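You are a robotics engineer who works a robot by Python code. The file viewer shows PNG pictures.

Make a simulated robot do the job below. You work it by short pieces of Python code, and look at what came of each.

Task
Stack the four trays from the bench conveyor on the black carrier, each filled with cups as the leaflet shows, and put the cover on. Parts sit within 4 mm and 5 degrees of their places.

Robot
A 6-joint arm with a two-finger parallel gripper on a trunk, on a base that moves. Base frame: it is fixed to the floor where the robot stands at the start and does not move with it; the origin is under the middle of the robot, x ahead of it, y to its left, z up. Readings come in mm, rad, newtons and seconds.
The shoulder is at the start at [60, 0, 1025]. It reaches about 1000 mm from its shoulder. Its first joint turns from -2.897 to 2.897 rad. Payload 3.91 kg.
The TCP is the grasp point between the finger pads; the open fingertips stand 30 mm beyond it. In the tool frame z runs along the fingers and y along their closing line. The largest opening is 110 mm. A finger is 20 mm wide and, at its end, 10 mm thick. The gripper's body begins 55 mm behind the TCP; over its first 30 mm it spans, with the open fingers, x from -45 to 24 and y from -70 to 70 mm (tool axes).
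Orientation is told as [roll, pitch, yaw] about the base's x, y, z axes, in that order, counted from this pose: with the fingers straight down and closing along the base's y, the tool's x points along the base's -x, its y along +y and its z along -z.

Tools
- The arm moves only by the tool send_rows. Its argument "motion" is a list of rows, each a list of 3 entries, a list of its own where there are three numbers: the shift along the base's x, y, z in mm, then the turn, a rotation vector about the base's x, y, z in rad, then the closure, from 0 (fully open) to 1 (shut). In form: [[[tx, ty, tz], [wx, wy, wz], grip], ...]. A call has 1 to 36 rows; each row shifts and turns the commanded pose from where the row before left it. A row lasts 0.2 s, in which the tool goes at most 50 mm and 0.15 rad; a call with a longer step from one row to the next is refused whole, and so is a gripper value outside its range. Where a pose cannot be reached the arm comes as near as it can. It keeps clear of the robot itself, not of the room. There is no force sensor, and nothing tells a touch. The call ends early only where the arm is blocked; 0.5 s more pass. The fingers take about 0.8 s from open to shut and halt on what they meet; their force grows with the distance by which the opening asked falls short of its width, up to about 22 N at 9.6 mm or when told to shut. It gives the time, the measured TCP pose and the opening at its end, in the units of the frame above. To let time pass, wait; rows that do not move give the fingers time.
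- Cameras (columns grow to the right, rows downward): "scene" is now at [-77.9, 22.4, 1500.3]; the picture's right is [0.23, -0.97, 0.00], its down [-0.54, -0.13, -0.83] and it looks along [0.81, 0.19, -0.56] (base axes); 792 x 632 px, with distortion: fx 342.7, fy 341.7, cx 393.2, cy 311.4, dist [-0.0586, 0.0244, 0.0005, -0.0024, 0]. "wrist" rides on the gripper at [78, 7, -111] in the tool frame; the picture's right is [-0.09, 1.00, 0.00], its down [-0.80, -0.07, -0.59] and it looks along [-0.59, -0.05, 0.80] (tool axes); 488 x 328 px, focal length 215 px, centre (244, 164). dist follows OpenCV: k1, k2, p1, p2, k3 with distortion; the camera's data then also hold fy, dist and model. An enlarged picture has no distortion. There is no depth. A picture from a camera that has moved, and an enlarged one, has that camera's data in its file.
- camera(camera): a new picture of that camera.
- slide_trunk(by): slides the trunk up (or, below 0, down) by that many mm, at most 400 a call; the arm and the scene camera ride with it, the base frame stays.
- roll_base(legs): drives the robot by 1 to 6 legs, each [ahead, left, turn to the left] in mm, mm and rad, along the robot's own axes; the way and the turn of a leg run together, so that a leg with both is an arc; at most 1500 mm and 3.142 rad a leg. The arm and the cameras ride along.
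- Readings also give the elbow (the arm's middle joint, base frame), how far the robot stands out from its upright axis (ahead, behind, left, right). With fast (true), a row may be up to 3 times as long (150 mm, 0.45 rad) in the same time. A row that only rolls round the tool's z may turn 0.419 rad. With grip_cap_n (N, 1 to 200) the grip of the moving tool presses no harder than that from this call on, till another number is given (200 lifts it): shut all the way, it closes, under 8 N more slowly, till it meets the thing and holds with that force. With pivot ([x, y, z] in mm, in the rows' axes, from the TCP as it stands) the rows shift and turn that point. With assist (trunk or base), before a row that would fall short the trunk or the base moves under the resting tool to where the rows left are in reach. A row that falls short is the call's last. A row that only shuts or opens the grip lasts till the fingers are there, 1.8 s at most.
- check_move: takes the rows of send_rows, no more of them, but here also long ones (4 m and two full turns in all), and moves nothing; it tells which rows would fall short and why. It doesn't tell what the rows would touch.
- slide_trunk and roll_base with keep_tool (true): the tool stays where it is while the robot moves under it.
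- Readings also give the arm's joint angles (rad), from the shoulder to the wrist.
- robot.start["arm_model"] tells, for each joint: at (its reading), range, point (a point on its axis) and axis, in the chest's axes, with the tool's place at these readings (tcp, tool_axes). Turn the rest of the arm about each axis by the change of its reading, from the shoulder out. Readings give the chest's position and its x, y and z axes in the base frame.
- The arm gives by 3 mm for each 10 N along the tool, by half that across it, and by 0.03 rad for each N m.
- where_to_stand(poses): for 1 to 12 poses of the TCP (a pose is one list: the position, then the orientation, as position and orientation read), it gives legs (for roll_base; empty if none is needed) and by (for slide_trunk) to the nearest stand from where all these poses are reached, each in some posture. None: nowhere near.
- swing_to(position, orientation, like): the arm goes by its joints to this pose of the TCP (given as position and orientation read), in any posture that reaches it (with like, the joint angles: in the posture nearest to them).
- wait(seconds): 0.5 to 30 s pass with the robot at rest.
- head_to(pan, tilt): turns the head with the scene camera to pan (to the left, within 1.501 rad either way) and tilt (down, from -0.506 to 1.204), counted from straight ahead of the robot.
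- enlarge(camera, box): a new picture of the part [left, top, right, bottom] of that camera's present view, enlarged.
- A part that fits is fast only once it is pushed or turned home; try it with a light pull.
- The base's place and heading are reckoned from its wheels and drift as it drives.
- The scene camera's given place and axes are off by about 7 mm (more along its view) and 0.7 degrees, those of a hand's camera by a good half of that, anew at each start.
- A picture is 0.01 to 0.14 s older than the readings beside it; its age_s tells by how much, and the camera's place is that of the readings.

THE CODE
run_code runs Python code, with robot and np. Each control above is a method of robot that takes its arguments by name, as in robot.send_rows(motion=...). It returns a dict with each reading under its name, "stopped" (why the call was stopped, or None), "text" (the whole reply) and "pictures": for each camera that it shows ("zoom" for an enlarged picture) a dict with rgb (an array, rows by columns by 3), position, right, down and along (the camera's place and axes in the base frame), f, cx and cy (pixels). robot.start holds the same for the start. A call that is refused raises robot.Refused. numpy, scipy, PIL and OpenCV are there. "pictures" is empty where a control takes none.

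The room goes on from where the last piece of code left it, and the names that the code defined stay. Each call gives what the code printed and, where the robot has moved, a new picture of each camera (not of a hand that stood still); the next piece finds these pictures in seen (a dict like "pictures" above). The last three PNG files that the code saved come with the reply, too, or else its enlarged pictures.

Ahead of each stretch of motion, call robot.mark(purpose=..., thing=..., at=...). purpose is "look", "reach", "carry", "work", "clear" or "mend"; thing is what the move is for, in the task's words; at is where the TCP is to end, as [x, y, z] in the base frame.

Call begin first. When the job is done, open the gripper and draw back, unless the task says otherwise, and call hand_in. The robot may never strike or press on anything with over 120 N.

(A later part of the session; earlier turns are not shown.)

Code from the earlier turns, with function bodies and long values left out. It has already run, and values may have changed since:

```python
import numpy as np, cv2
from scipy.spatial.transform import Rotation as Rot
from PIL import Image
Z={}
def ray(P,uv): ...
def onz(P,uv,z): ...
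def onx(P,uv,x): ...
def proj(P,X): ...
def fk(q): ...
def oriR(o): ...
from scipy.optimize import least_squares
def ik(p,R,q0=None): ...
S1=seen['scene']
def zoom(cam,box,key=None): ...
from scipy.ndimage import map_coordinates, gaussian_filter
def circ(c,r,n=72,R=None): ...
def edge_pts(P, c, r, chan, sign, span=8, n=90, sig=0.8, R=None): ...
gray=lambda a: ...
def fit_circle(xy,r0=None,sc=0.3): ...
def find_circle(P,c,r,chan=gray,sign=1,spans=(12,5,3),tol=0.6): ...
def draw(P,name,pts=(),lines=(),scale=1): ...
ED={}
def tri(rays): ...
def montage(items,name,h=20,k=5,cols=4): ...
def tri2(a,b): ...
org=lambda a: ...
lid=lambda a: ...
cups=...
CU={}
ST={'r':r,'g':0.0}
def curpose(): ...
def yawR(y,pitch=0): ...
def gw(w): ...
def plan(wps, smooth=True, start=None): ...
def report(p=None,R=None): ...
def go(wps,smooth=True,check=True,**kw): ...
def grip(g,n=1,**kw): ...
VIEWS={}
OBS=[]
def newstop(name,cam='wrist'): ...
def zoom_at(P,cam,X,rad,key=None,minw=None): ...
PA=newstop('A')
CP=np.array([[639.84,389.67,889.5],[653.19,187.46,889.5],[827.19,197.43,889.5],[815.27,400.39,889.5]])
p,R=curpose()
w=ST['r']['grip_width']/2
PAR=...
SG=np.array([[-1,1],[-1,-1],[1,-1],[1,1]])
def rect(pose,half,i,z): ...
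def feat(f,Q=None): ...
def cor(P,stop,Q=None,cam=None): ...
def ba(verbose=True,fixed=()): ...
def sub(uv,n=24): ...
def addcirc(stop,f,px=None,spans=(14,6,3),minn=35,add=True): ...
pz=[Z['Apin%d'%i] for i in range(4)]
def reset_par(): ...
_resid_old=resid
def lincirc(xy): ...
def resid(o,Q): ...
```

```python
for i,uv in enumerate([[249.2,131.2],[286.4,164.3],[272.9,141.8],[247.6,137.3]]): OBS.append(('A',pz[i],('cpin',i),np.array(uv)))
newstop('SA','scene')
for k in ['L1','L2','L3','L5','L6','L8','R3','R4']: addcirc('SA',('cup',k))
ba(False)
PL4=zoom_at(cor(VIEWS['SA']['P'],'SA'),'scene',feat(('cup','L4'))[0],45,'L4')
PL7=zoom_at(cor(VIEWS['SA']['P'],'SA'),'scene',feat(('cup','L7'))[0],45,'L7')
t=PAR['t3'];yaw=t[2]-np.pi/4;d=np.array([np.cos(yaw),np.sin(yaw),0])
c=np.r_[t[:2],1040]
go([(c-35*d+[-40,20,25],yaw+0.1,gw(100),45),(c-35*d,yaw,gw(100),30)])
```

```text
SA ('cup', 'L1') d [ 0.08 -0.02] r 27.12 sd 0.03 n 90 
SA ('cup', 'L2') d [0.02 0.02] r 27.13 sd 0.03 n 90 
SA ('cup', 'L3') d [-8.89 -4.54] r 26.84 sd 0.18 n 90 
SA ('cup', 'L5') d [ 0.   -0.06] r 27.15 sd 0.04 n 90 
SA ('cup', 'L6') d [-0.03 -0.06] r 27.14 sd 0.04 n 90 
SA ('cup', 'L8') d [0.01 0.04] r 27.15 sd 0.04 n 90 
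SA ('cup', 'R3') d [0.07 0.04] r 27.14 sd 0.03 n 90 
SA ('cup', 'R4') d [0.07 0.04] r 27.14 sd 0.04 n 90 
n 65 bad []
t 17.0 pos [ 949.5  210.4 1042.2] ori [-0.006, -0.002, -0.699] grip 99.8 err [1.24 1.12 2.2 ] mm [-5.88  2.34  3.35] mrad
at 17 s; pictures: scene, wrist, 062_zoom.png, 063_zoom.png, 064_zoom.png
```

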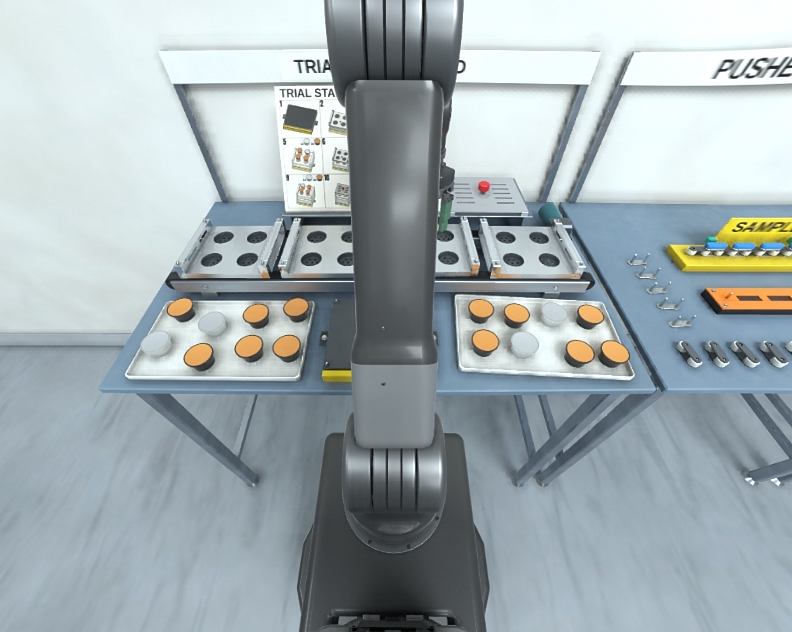

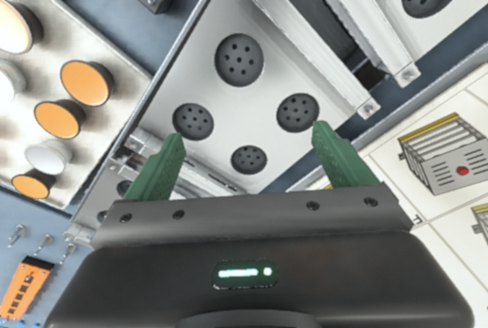

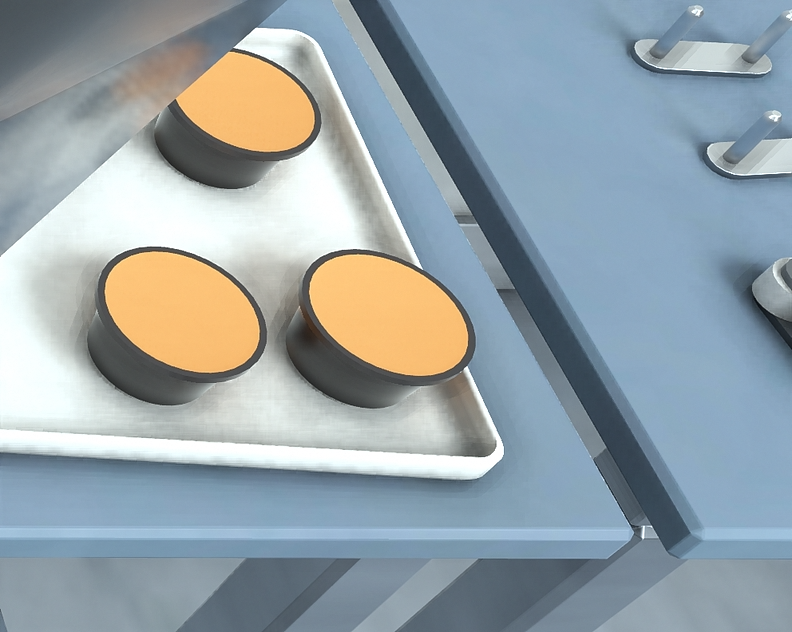

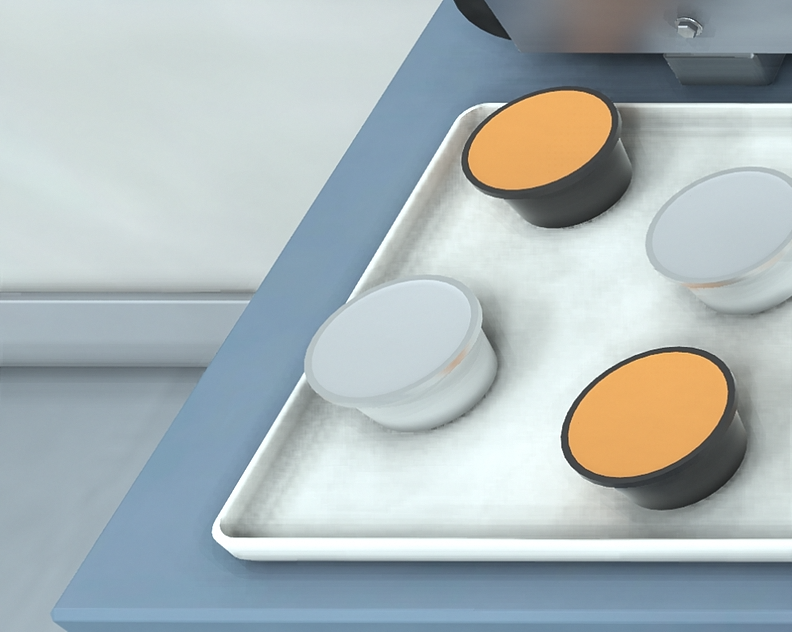

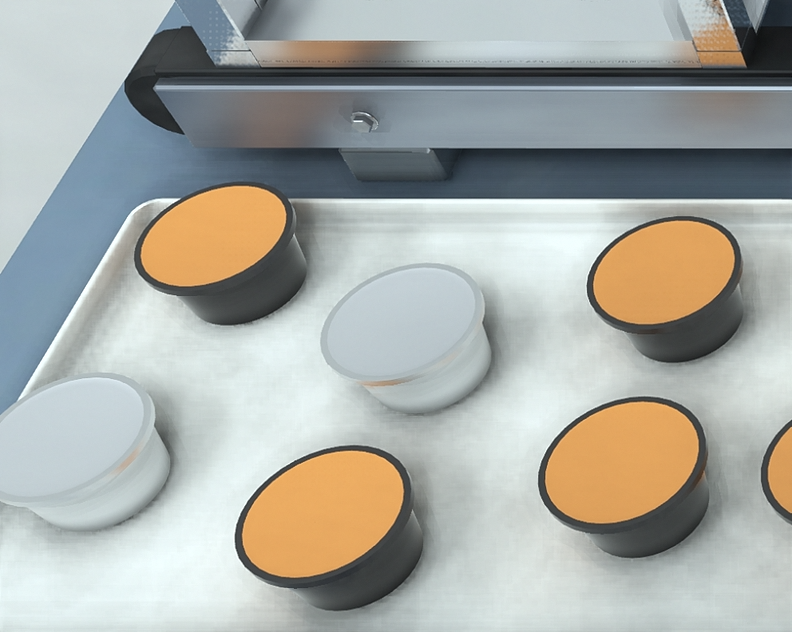

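```python
PB=newstop('B')
zp_={}
for i in range(4): zp_[i]=addcirc('B',('pocket','t3',i),spans=(25,8,3))
for k in ['R5','R6','R8']: addcirc('B',('cup',k),spans=(25,8,3))
ba()
C=cor(PB,'B')
fe=[('tpin','t3',3),('tpin','t2',2),('tpin','t3',1),('tpin','t4',0)]
pzB=[zoom_at(C,'wrist',feat(f)[0],10) for f in fe]
montage([(P,proj(cor(P,'B'),feat(f)[0])) for f,P in zip(fe,pzB)],'m.png',h=33,k=4)
draw(zp_[0][0],'p0.png',pts=zp_[0][1],scale=2)
draw(zp_[2][0],'p2.png',pts=zp_[2][1],scale=2)
```

```text
B ('pocket', 't3', 0) d [-0.68  0.88] r 22.25 sd 0.19 n 43 REJ
B ('pocket', 't3', 1) d [-8.03  0.49] r 26.07 sd 0.06 n 88 
B ('pocket', 't3', 2) d [-7.46  0.37] r 26.03 sd 0.04 n 90 
B ('pocket', 't3', 3) d [-3.83  0.15] r 22.85 sd 0.24 n 48 REJ
B ('cup', 'R5') d [-0.02 -0.12] r 29.92 sd 0.23 n 48 REJ
B ('cup', 'R6') d [-2.15 -1.09] r 27.51 sd 0.25 n 44 
B ('cup', 'R8') d [-9.94 -0.23] r 27.38 sd 0.05 n 90 
wrist [-3.3043, -3.4937, -4.9215, -3.2316, -7.321, 9.381] +- [0.301, 0.52, 1.341, 1.552, 1.561, 1.698]
scene [-0.3058, 2.7474, 20.9671, -9.0018, -3.1139, -1.0926] +- [1.174, 1.153, 1.746, 1.261, 1.537, 1.626]
zt [921.8028] +- [1.547]
zc [882.0879] +- [1.605]
zp [883.6146] +- [1.598]
dzpin [29.4848] +- [0.145]
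sp [87.7093, 87.7453] +- [0.254, 0.232]
rp [25.2217] +- [0.078]
rc [26.4436] +- [0.076]
pp [169.7038, 197.5505] +- [0.468, 0.502]
car [727.3773, 295.3851, 0.0599] +- [0.732, 0.446, 0.002]
fing [9.5051, 0.1214, 29.9865] +- [0.174, 0.359, 0.689]
t1 [931.4444, 673.2637, 0.0594] +- [1.345, 1.053, 0.002]
t2 [945.9359, 430.4172, 0.0592] +- [0.998, 0.638, 0.002]
t3 [964.6949, 190.1827, 0.0799] +- [0.813, 0.677, 0.002]
t4 [974.7377, -55.3244, 0.0595] +- [0.912, 1.113, 0.003]
vA [-0.1705, -0.1272, -0.149, 0.6154, 0.5176, -0.8211] +- [0.393, 0.375, 0.349, 0.694, 0.759, 0.67]
vS1 [0.0549, -0.0191, -0.0352, -0.0182, 0.0472, 0.0358] +- [0.341, 0.356, 0.326, 0.599, 0.646, 0.594]
vSA [-0.0447, 0.0204, 0.0133, 0.0229, -0.0068, -0.0231] +- [0.342, 0.356, 0.326, 0.599, 0.647, 0.594]
vB [0.1603, 0.1259, 0.1709, -0.7414, -0.1345, 0.6361] +- [0.394, 0.376, 0.35, 0.686, 0.776, 0.696]
n 69 bad [('B', ('cup', 'R6'), 36.2)]
at 17 s; pictures: m.png, p0.png, p2.png
```

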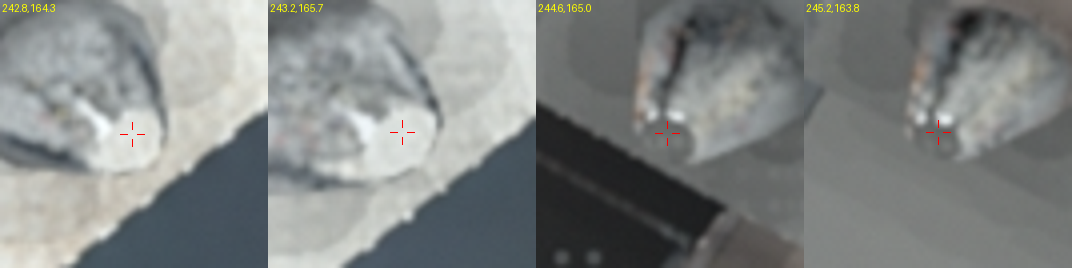

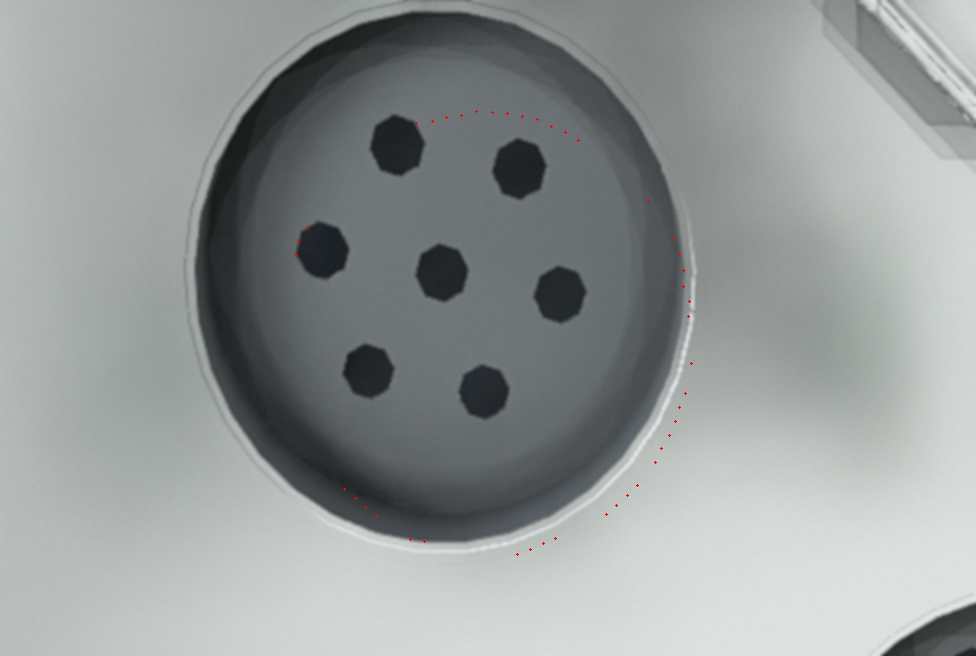

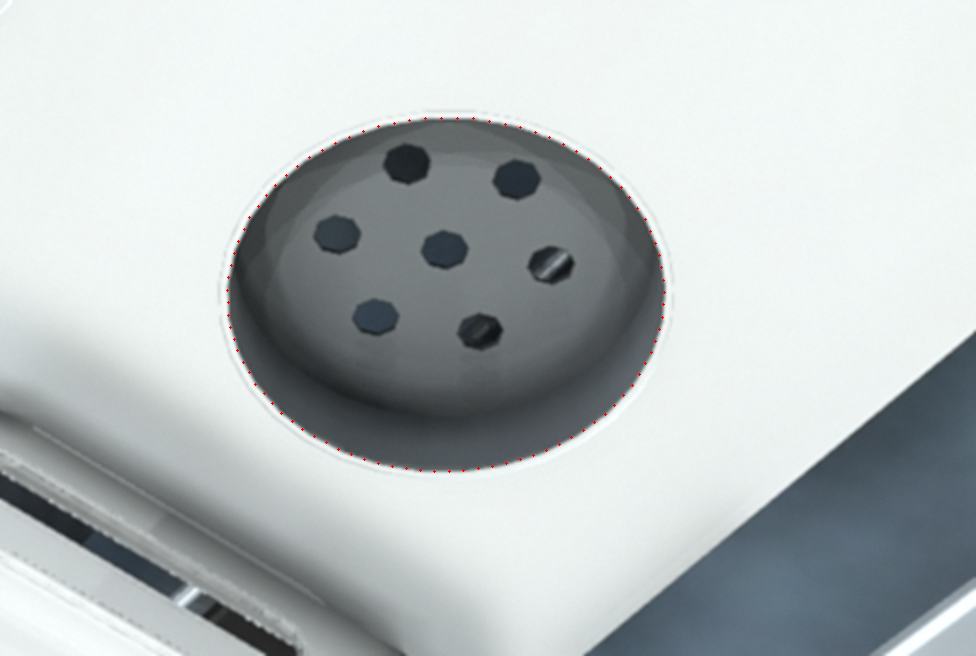

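```python
OBS[:]=[o for o in OBS if o[0]!='B']
for i in range(4): zp_[i]=addcirc('B',('pocket','t3',i),spans=(10,5,3))
for k in ['R5','R6','R8']: addcirc('B',('cup',k),spans=(10,5,3))
for f,P,uv in zip(fe,pzB,[(241.5,166),(241.3,168),(244.8,167.3),(245.5,164.5)]): pass
ba(2)
# pocket floor: centre hole
def hole_center(P,C,X):
    uv=proj(C,X);g=gray(P['rgb'].astype(float));g=gaussian_filter(g,1)
    c,r_,e,sd,n=find_circle(C,X,2.9,gray,1,(8,4,3));return proj(C,c),r_,n
for i,px in {2:(444,249)}.items():
    P=zp_[i][0];C=cor(P,'B');X=feat(('pocket','t3',i))[0]
    for dz in (8,10,12,14,16): print(dz,proj(C,X-[0,0,dz]))
    draw(P,'p2.png',pts=[proj(C,X-[0,0,dz]) for dz in (0,4,8,12,16)],lines=[proj(C,circ(X-[0,0,12],23))],scale=2)
P=zp_[1][0];C=cor(P,'B');X=feat(('pocket','t3',1))[0]
draw(P,'p1.png',pts=[proj(C,X-[0,0,dz]) for dz in (0,4,8,12,16)],lines=[proj(C,circ(X-[0,0,12],23))],scale=2)
```

```text
B ('pocket', 't3', 0) d [ 0.14 -0.04] r 25.23 sd 0.04 n 90 
B ('pocket', 't3', 1) d [0.05 0.04] r 25.23 sd 0.05 n 87 
B ('pocket', 't3', 2) d [ 0.   -0.05] r 25.20 sd 0.04 n 90 
B ('pocket', 't3', 3) d [ 0.09 -0.13] r 25.22 sd 0.05 n 86 
B ('cup', 'R5') d [0.24 0.25] r 26.43 sd 0.07 n 89 
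B ('cup', 'R6') d [0.06 0.46] r 26.45 sd 0.06 n 90 
B ('cup', 'R8') d [-0.14  0.25] r 26.55 sd 0.07 n 90 
wrist [-3.349, -3.3997, -4.7599, -2.5899, -7.0235, 9.0554] +- [0.286, 0.506, 1.335, 1.369, 1.454, 1.629]
scene [-0.3348, 3.0281, 20.8409, -8.9592, -3.0384, -1.0749] +- [1.151, 1.126, 1.698, 1.2, 1.494, 1.582]
zt [921.3931] +- [1.462]
zc [881.5306] +- [1.499]
zp [883.1201] +- [1.521]
dzpin [29.4986] +- [0.141]
sp [87.7675, 87.7912] +- [0.237, 0.217]
rp [25.24] +- [0.073]
rc [26.462] +- [0.07]
pp [169.8249, 197.6896] +- [0.438, 0.456]
car [727.4532, 295.3793, 0.0599] +- [0.713, 0.44, 0.002]
fing [9.4935, 0.0816, 29.9844] +- [0.173, 0.358, 0.689]
t1 [931.5974, 673.4749, 0.0594] +- [1.29, 0.994, 0.002]
t2 [946.1018, 430.4828, 0.0592] +- [0.949, 0.624, 0.002]
t3 [964.8764, 190.0745, 0.0799] +- [0.767, 0.632, 0.002]
t4 [974.9161, -55.5792, 0.0595] +- [0.871, 1.002, 0.003]
R1 [712.168, 70.0181] +- [0.689, 0.679]
R3 [695.8549, -124.5898] +- [0.891, 1.044]
R4 [699.1682, -198.8682] +- [0.993, 1.195]
R5 [801.9558, 69.3561] +- [0.698, 0.679]
R6 [792.7675, -9.6051] +- [0.756, 0.815]
R8 [799.9983, -179.0227] +- [0.963, 1.15]
L1 [672.906, 480.2589] +- [0.887, 0.647]
L2 [667.6262, 558.9787] +- [1.003, 0.792]
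L3 [640.1726, 655.895] +- [1.167, 1.011]
L5 [780.1355, 487.3515] +- [0.914, 0.626]
L6 [756.1786, 573.0968] +- [1.025, 0.785]
L8 [763.8233, 755.896] +- [1.331, 1.171]
vA [-0.1769, -0.0719, -0.2063, 0.5714, 0.3547, -1.1865] +- [0.392, 0.373, 0.341, 0.677, 0.749, 0.635]
vS1 [0.056, -0.0222, -0.0382, -0.0156, 0.0454, 0.0343] +- [0.341, 0.356, 0.326, 0.599, 0.646, 0.594]
vSA [-0.0465, 0.0236, 0.0159, 0.0201, -0.0051, -0.0219] +- [0.342, 0.356, 0.326, 0.599, 0.647, 0.594]
vB [0.1674, 0.0706, 0.2286, -0.619, -0.0251, 1.0361] +- [0.393, 0.374, 0.341, 0.668, 0.766, 0.652]
n 72 bad []
8 [242.67 152.07]
10 [242.55 147.16]
12 [242.43 142.3 ]
14 [242.31 137.49]
16 [242.19 132.74]
at 17 s; pictures: p2.png, p1.png
```

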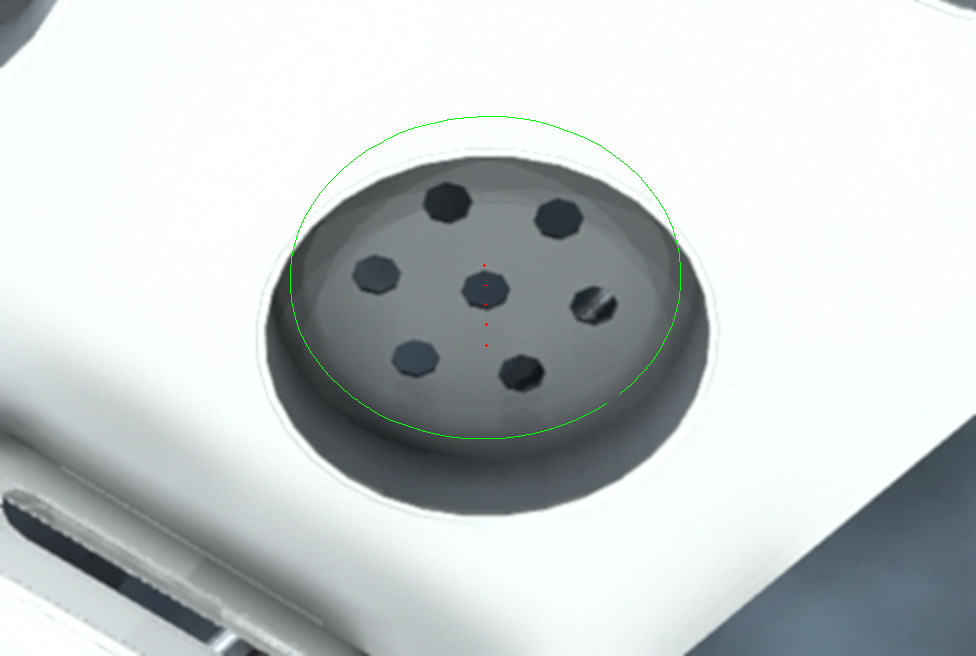

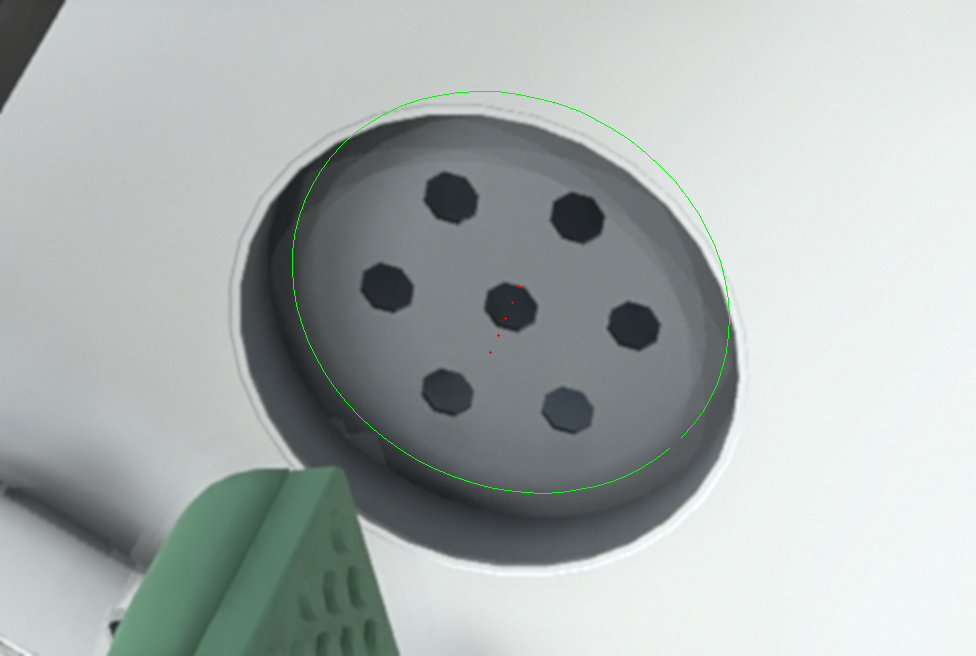

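```python
t=PAR['t3'];yaw=t[2]-np.pi/4;zt=PAR['zt'][0]
go([(np.r_[t[:2],zt+70],yaw,gw(98),30),(np.r_[t[:2],zt+40],yaw,gw(98),15)])
PC=newstop('C')
for i in range(4): zp_[i]=addcirc('C',('pocket','t3',i),spans=(12,5,3),add=False)
M=np.vstack([np.hstack([zp_[0][0]['rgb'],zp_[2][0]['rgb']]),np.hstack([zp_[1][0]['rgb'],zp_[3][0]['rgb']])]);Image.fromarray(M).save('m.png')
```

```text
t 18.6 pos [965.1 189.8 962.6] ori [0.003, 0.002, -0.708] grip 98.2 err [ 0.22 -0.27  1.21] mm [ 3.58 -0.43 -2.46] mrad
C ('pocket', 't3', 0) d [-0.48 -0.54] r 25.18 sd 0.17 n 78 
C ('pocket', 't3', 1) d [-0.97  0.56] r 25.00 sd 0.08 n 83 
C ('pocket', 't3', 2) d [-1.7   0.26] r 25.16 sd 0.17 n 80 
C ('pocket', 't3', 3) d [-1.85 -0.55] r 24.94 sd 0.08 n 82
at 19 s; pictures: scene, wrist, m.png
```

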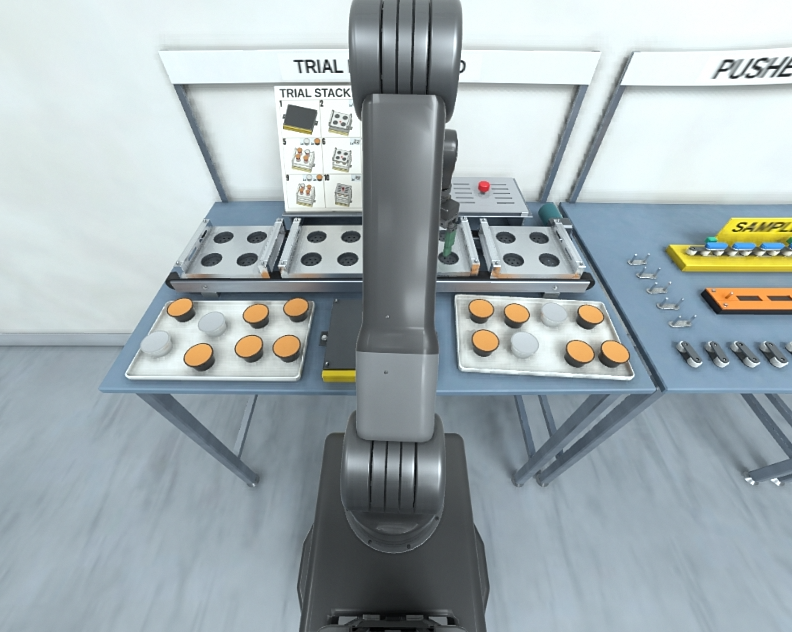

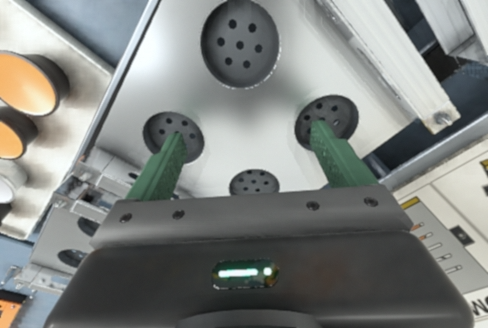

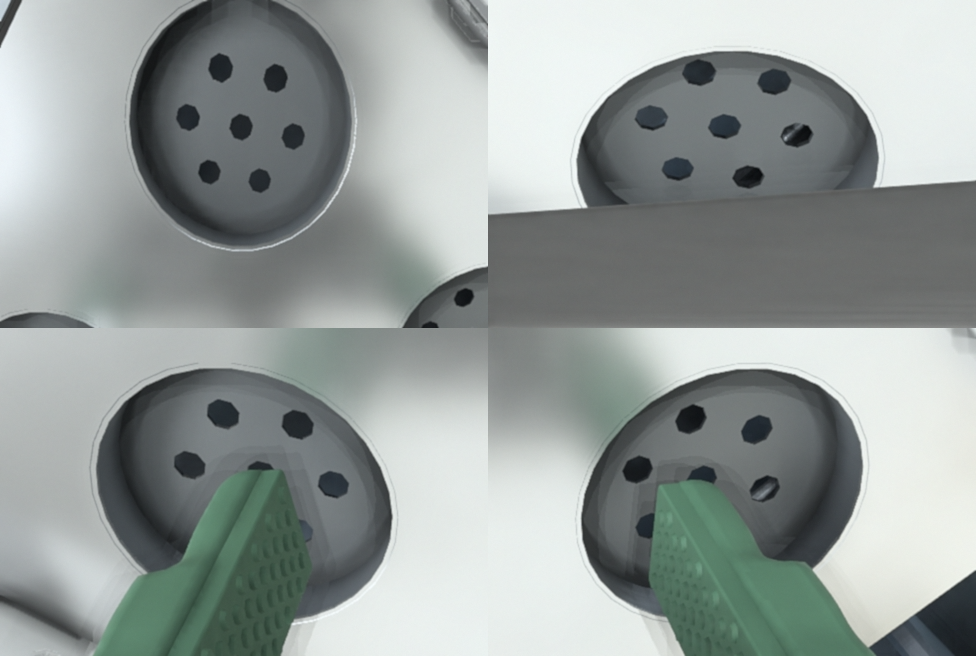

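```python
def find_circle(P,c,r,chan=gray,sign=1,spans=(12,5,3),tol=0.6):
    c=np.array(c,float)
    for sp in spans:
        uv,st=edge_pts(P,c,r,chan,sign,sp)
        if len(uv)<10: return c,r,uv,9,0
        k=st>0.3*np.percentile(st,70);uv=uv[k]
        xy=onz(P,uv,c[2])[:,:2]; x,res=fit_circle(xy); c=np.r_[x[:2],c[2]]; r=x[2]
    ok=np.abs(res)<tol
    return c,r,uv[ok],np.std(res[ok]),ok.sum()
for i in range(4): zp_[i]=addcirc('C',('pocket','t3',i),spans=(12,5,3))
ba()
```

```text
C ('pocket', 't3', 0) d [-0.48 -0.54] r 25.18 sd 0.17 n 78 
C ('pocket', 't3', 1) d [-0.96  0.55] r 25.01 sd 0.04 n 74 
C ('pocket', 't3', 2) d [-1.9   0.41] r 25.00 sd 0.04 n 52 
C ('pocket', 't3', 3) d [-1.82 -0.56] r 24.96 sd 0.04 n 73 
wrist [-3.1886, -3.2116, -4.8692, -1.4833, -7.9173, 9.8859] +- [0.274, 0.499, 1.334, 1.263, 1.37, 1.537]
scene [-0.891, 3.2876, 20.0966, -9.776, -2.2657, -0.0473] +- [1.104, 1.098, 1.603, 1.144, 1.406, 1.484]
zt [920.3678] +- [1.36]
zc [880.7453] +- [1.409]
zp [882.4008] +- [1.433]
dzpin [29.5653] +- [0.134]
sp [87.815, 87.9201] +- [0.201, 0.18]
rp [25.2807] +- [0.062]
rc [26.4927] +- [0.061]
pp [169.9616, 197.9751] +- [0.377, 0.373]
car [726.9106, 295.4097, 0.0587] +- [0.675, 0.427, 0.002]
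fing [9.4971, 0.1202, 29.9985] +- [0.174, 0.357, 0.689]
t1 [932.0658, 673.8923, 0.0577] +- [1.217, 0.854, 0.002]
t2 [946.2562, 430.4726, 0.0577] +- [0.858, 0.57, 0.002]
t3 [964.7082, 189.6599, 0.0785] +- [0.617, 0.547, 0.002]
t4 [974.4345, -56.3828, 0.0584] +- [0.674, 0.808, 0.002]
vA [-0.3958, -0.0103, -0.4215, 0.7078, 0.6139, -1.2819] +- [0.384, 0.371, 0.328, 0.662, 0.737, 0.612]
vS1 [0.0602, -0.0234, -0.0382, -0.015, 0.0532, 0.0345] +- [0.341, 0.356, 0.326, 0.599, 0.646, 0.594]
vSA [-0.0517, 0.0261, 0.0161, 0.0198, -0.0093, -0.0278] +- [0.342, 0.356, 0.326, 0.599, 0.646, 0.594]
vB [0.0318, -0.1889, -0.1902, -0.6981, 0.2646, 0.8555] +- [0.307, 0.293, 0.305, 0.653, 0.728, 0.632]
vC [0.3555, 0.1966, 0.6338, -0.0724, -0.486, 0.2384] +- [0.317, 0.304, 0.322, 0.765, 0.766, 0.738]
n 76 bad []
at 19 s; pictures: 096_zoom.png, 097_zoom.png, 098_zoom.png
```

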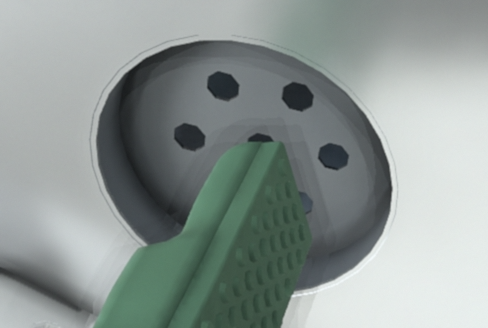

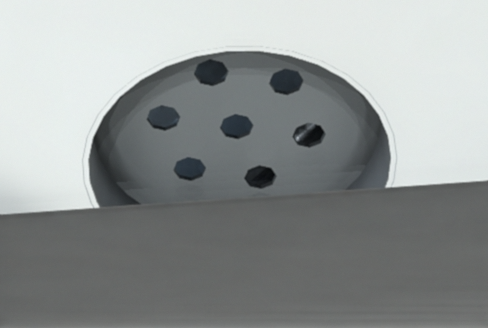

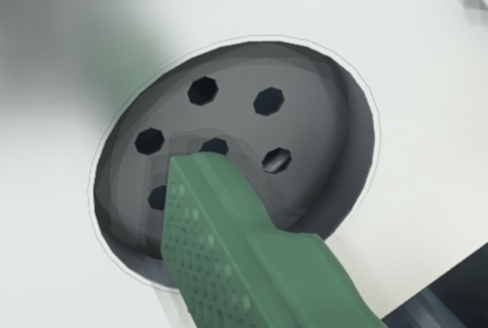

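```python
def onplane(P,uv,p0,n):
    d=ray(P,uv);o=np.array(P['position']);return (o+d*(((np.array(p0)-o)@n)/(d@n))[:,None]).squeeze()
def loc(pose,X):
    X=np.atleast_2d(X).copy();X[:,:2]-=pose[:2];return X@Rot.from_euler('z',pose[2]).as_matrix()
def glob(pose,X):
    X=np.atleast_2d(np.array(X,float))@Rot.from_euler('z',pose[2]).as_matrix().T;X[:,:2]+=pose[:2];return X
C=cor(Z['t3'],'S1');t=PAR['t3'];zt=PAR['zt'][0]
print('plate edges',loc(t,onz(C,[[200,436.5],[550,432.5],[200,154],[500,151]],zt)))
fx=loc(t,onz(C,[[200,436.5]],zt))[0,0];n=np.array([np.cos(t[2]),np.sin(t[2]),0])
print('front face',loc(t,onplane(C,[[99,461],[144,461],[97,393],[143,393],[646,456],[612,388],[659,388],[300,461]],glob(t,[fx,0,0])[0],n)))
Cc=cor(Z['car1'],'S1');zp=PAR['zp'][0]
for h in(6,7,8): print(h,loc(PAR['car'],onz(Cc,[[62,496],[708,497],[676,86],[124,86]],zp-h)),loc(PAR['car'],onz(Cc,[[87.3,471.7],[682,472.8]],zp-h)))
im=Image.fromarray(Z['t3']['rgb']).crop((70,340,230,480)).resize((960,840),Image.BICUBIC);im.save('a.png')
Cq=cor(Z['cR1'],'S1');c=np.r_[PAR['R1'],PAR['zc'][0]]
draw(Z['cR1'],'b.png',lines=[proj(Cq,circ(c,29)),proj(Cq,circ(c-[0,0,30],22.5)),proj(Cq,circ(np.r_[PAR['R5'],c[2]-28],22.5)),proj(Cq,circ(np.r_[PAR['R6'],c[2]-32],22.5))],scale=2)
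```

```text
plate edges [[-93.66  67.89 920.37]
 [-93.63 -69.15 920.37]
 [ 93.25  60.95 920.37]
 [ 93.32 -74.62 920.37]]
front face [[ -93.66  107.51  907.92]
 [ -93.66   89.74  907.64]
 [ -93.66  107.78  943.38]
 [ -93.66   90.21  943.13]
 [ -93.66 -109.34  907.23]
 [ -93.66  -89.46  943.03]
 [ -93.66 -107.57  942.77]
 [ -93.66   27.96  906.67]]
6 [[ -93.99  106.25  876.4 ]
 [ -93.74 -106.85  876.4 ]
 [  91.15 -107.7   876.4 ]
 [  90.48  106.96  876.4 ]] [[-84.61  99.09 876.4 ]
 [-84.44 -98.87 876.4 ]]
7 [[ -93.37  106.49  875.4 ]
 [ -93.12 -106.98  875.4 ]
 [  92.08 -107.83  875.4 ]
 [  91.41  107.2   875.4 ]] [[-83.98  99.31 875.4 ]
 [-83.82 -98.98 875.4 ]]
8 [[ -92.76  106.72  874.4 ]
 [ -92.51 -107.11  874.4 ]
 [  93.01 -107.96  874.4 ]
 [  92.34  107.43  874.4 ]] [[-83.35  99.54 874.4 ]
 [-83.19 -99.1  874.4 ]]
at 19 s; pictures: a.png, b.png
```

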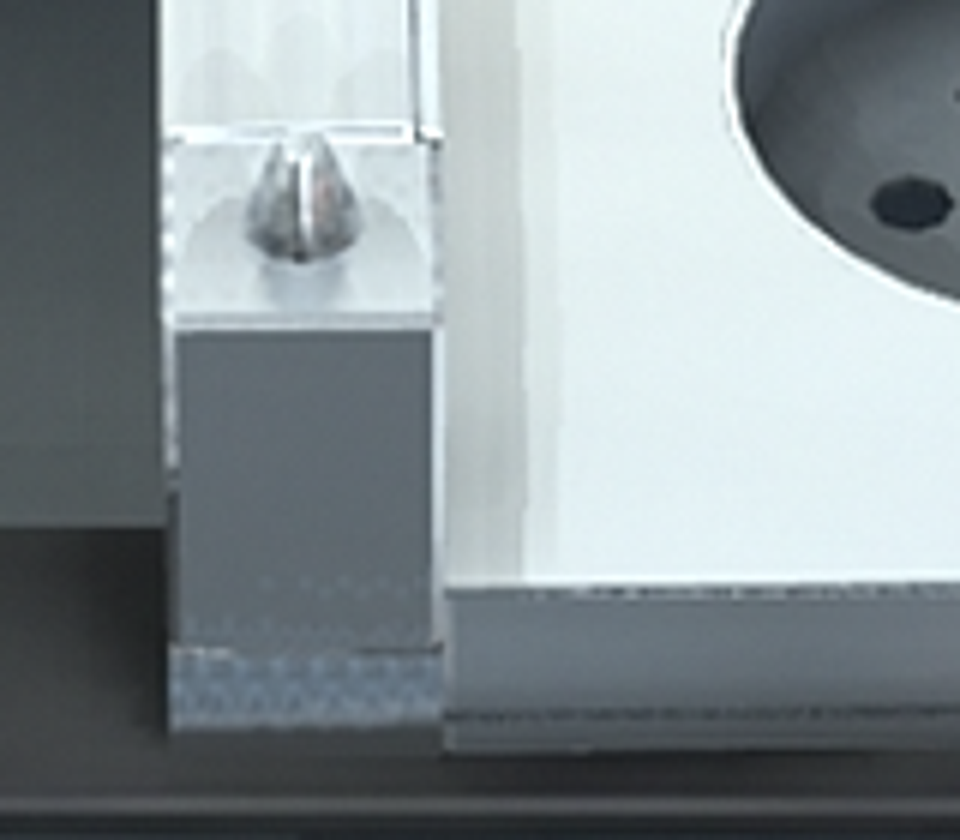

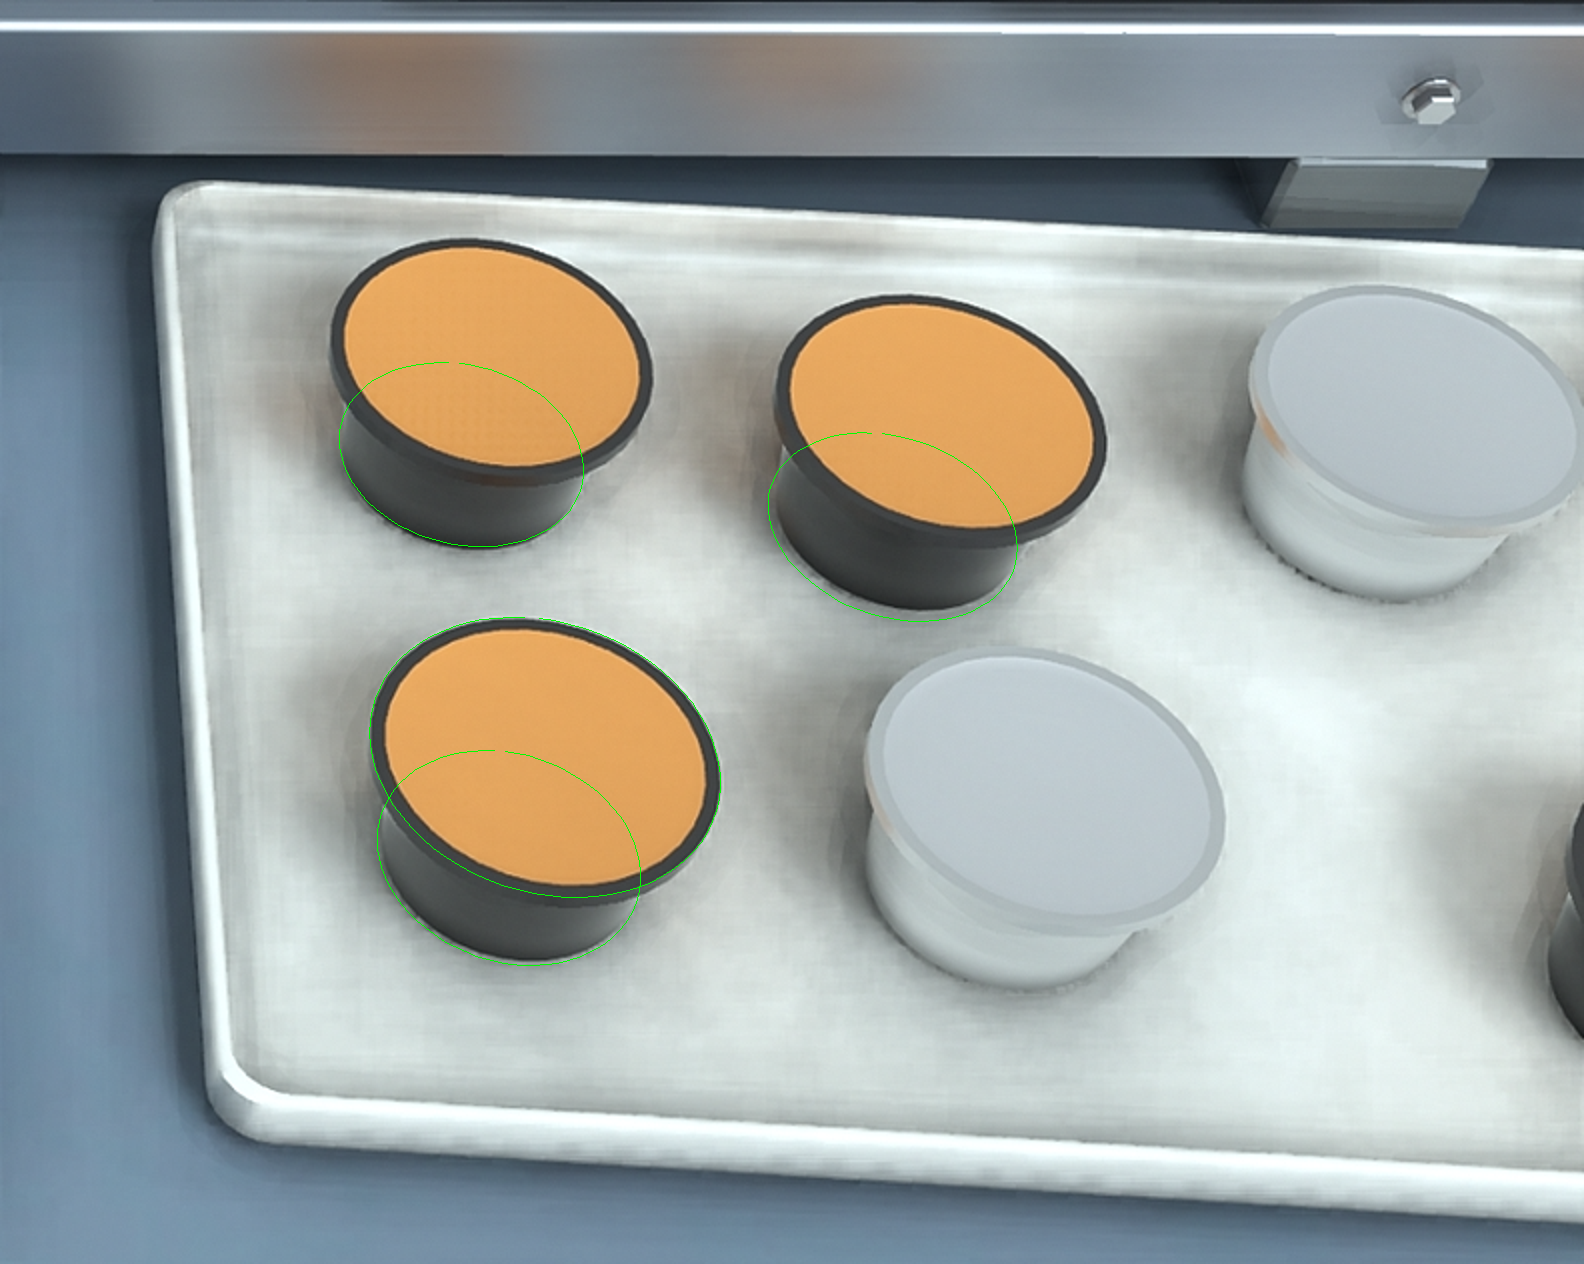

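```python
t=PAR['t3'];yaw=t[2]-np.pi/4;zt=PAR['zt'][0]
go([(np.r_[t[:2],zt+20.8],yaw,gw(92),10)])
grip(1.0)
```

```text
t 19.7 pos [964.1 190.3 942.9] ori [-0.001, 0.0, -0.709] grip 92.0 err [-0.61  0.64  1.73] mm [-0.76  0.65 -2.06] mrad
t 21.4 pos [963.9 190.1 943. ] ori [-0.003, 0.001, -0.704] grip 73.0
at 21 s; pictures: scene, wrist
```

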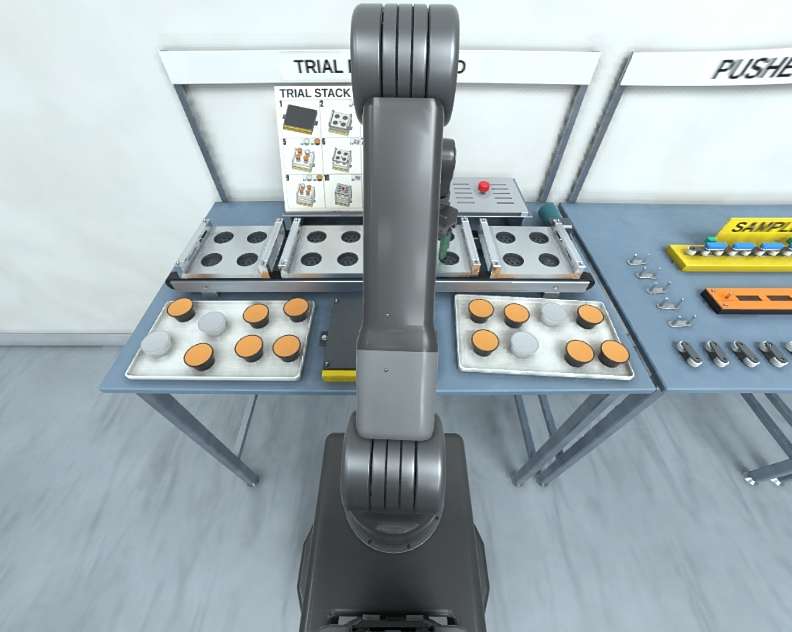

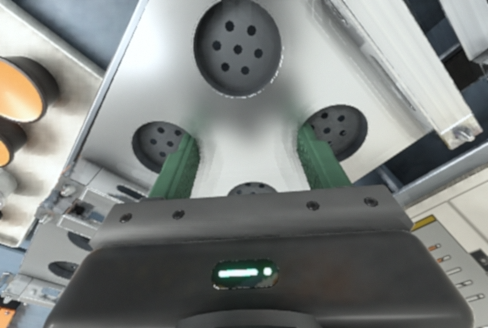

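```python
def T_of(p,R): T=np.eye(4);T[:3,:3]=R;T[:3,3]=p;return T
def T_xyzyaw(x,y,z,yaw): return T_of([x,y,z],Rot.from_euler('z',yaw).as_matrix())
def Ttool(): return T_of(*curpose())
def descT(T): return 'p %s rpy(mrad) %s'%(T[:3,3],1000*Rot.from_matrix(T[:3,:3]).as_euler('xyz'))
def fit_tray(T0,idx=range(4),level=False,cam='wrist',spans=(14,6,3),name=None,quiet=False):
    P=robot.camera(camera=cam)['pictures'][cam];C=cor(P,None,cam=cam)
    half=PAR['sp'].mean()/2;rp=PAR['rp'][0];cs=[np.r_[SG[i]*half,0] for i in range(4)]
    pics={i:cor(zoom_at(C,cam,T0[:3,:3]@cs[i]+T0[:3,3],rp+7),None,cam=cam) for i in idx}
    T=T0.copy()
    def mk(x): return T_of(T0[:3,3]+x[:3],Rot.from_rotvec(x[3:]*1e-2).as_matrix()@T0[:3,:3])
    x=np.zeros(6)
    for sp in spans:
        E={}
        for i,Cz in pics.items():
            uv,st=edge_pts(Cz,T[:3,:3]@cs[i]+T[:3,3],rp,gray,1,sp,R=T[:3,:3])
            if len(uv)<8: continue
            rgb=Cz['rgb'].astype(float);gr=gaussian_filter(rgb[...,1]-rgb[...,0],3)
            k=(st>0.3*np.percentile(st,70))&(map_coordinates(gr,[uv[:,1],uv[:,0]],order=1)<22)
            if k.sum()>5:E[i]=uv[k]
        def res(x,pr=True):
            T=mk(x);out=[]
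            for i,uv in E.items():
                X=onplane(pics[i],uv,T[:3,3],T[:3,2]);L=(X-T[:3,3])@T[:3,:3]
                out.append(np.linalg.norm(L[:,:2]-cs[i][:2],axis=1)-rp)
            if pr: out.append(x[3:5]*(50 if level else 0.01))
            return np.concatenate(out)
        s=least_squares(res,x,loss='cauchy',f_scale=0.5 if sp>8 else 0.15);x=s.x;T=mk(x)
    f=res(x,False);ok=np.abs(f)<0.3
    if not quiet: print('tray',descT(T),'n',ok.sum(),'/',len(f),'sd %.3f'%f[ok].std())
    if name:
        ims=[]
        for i,Cz in pics.items():
            draw(Cz,'/tmp/_t.png',pts=E.get(i,[]),lines=[proj(Cz,circ(T[:3,:3]@cs[i]+T[:3,3],rp,R=T[:3,:3]))]);ims.append(np.array(Image.open('/tmp/_t.png')))
        while len(ims)<4: ims.append(ims[0]*0)
        Image.fromarray(np.vstack([np.hstack(ims[:2]),np.hstack(ims[2:4])])).save(name)
    return T
T0=T_xyzyaw(t[0],t[1],zt,t[2]);print('nominal',descT(T0))
T1=fit_tray(T0)
H1=np.linalg.inv(Ttool())@T1;print('in hand',H1[:3,3])
robot.mark(purpose="carry",thing="first tray onto the black carrier",at=[727,295,912])
p,R=curpose()
go([(p+[0,0,10],R,1,6),(p+[0,0,50],R,1,20)])
T2=fit_tray(Ttool()@H1,name='m.png');H2=np.linalg.inv(Ttool())@T2;print('in hand',H2[:3,3],'slip',descT(np.linalg.inv(H1)@H2))
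```

```text
nominal p [964.71 189.66 920.37] rpy(mrad) [ 0.    0.   78.46]
tray p [963.12 187.68 920.04] rpy(mrad) [ 1.15  4.85 75.7 ] n 199 / 229 sd 0.046
in hand [-1.   -2.28 22.97]
t 23.1 pos [964.8 190.6 990.6] ori [0.005, 0.003, -0.706] grip 73.0 err [ 0.9  0.5 -2.4] mm [ 7.39 -3.66 -2.02] mrad
tray p [963.82 189.48 965.87] rpy(mrad) [ 7.33  0.02 75.96] n 196 / 222 sd 0.043
in hand [-0.06 -1.61 24.73] slip p [-0.19  1.13 -1.76] rpy(mrad) [-0.92 -0.6   2.26]
at 23 s; pictures: scene, wrist, _t.png, m.png
```

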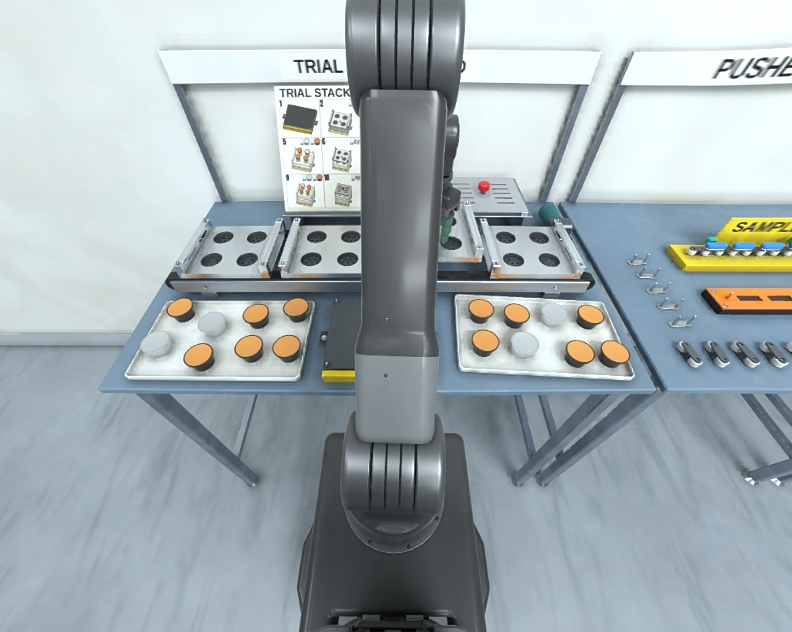

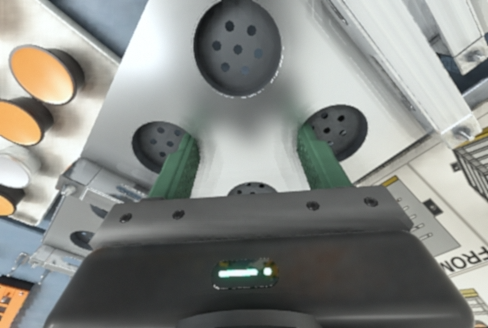

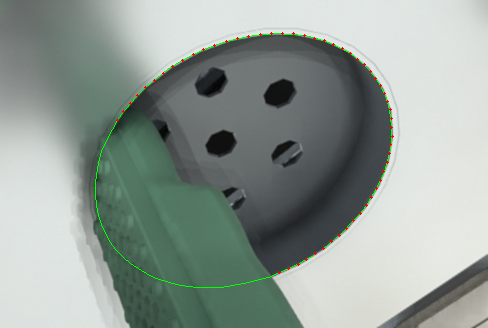

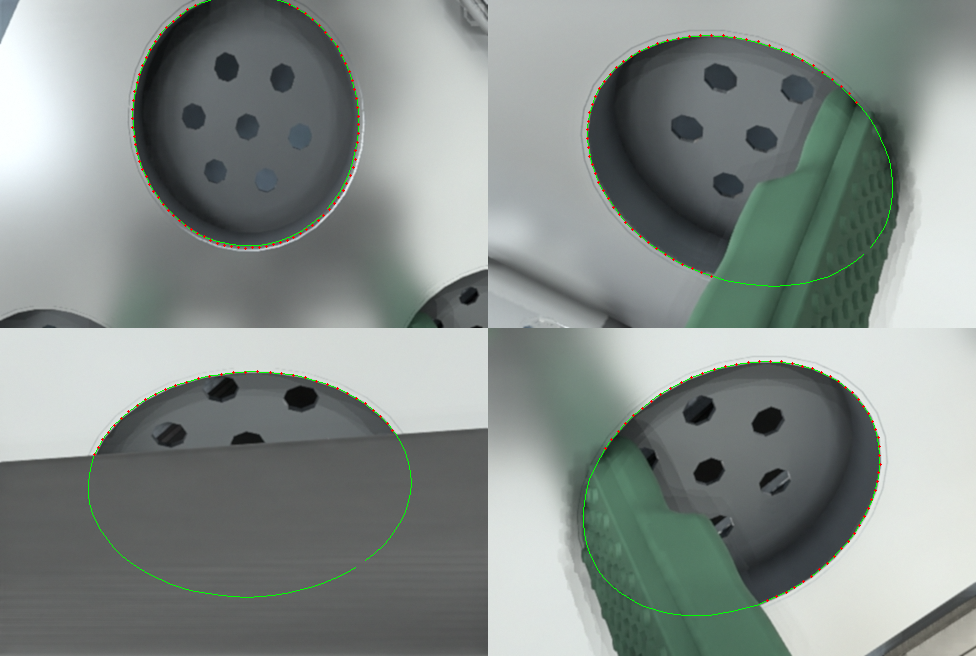

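```python
np.set_printoptions(precision=2,suppress=True,linewidth=160)
def Tcam(P):
    M=np.c_[P['right'],P['down'],P['along']];U,_,Vt=np.linalg.svd(M);return T_of(P['position'],U@Vt)
def Tr(r): return T_of(r['position'],oriR(r['orientation']))
print('start',descT(np.linalg.inv(Tr(robot.start))@Tcam(robot.start['pictures']['wrist'])))
for k in 'ABC': print(k,descT(np.linalg.inv(Tr(VIEWS[k]['r']))@Tcam(VIEWS[k]['P'])))
for i in range(3):
    rr=robot.camera(camera='wrist');print(rr.keys());print(rr['text']);print(descT(np.linalg.inv(Ttool())@Tcam(rr['pictures']['wrist'])))
print(descT(np.linalg.inv(Ttool())@Tcam(seen['wrist'])))
```

```text
start p [  78.4     6.04 -112.28] rpy(mrad) [-638.1     0.17 1656.71]
A p [  77.19    8.71 -113.57] rpy(mrad) [-637.01    1.13 1656.26]
B p [  78.07    7.45 -113.3 ] rpy(mrad) [-636.82    2.78 1661.29]
C p [  78.81    6.64 -110.52] rpy(mrad) [-637.32    1.3  1660.7 ]
dict_keys(['stopped', 'text', 'taken', 'pictures'])
taken
p [  78.16    7.53 -111.03] rpy(mrad) [-636.72   -0.43 1658.84]
dict_keys(['stopped', 'text', 'taken', 'pictures'])
taken
p [  78.16    7.53 -111.03] rpy(mrad) [-636.72   -0.43 1658.84]
dict_keys(['stopped', 'text', 'taken', 'pictures'])
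taken
p [  78.16    7.53 -111.03] rpy(mrad) [-636.72   -0.43 1658.84]
p [  78.16    7.53 -111.03] rpy(mrad) [-636.72   -0.43 1658.84]
at 23 s; pictures: none, as the robot has not moved
```

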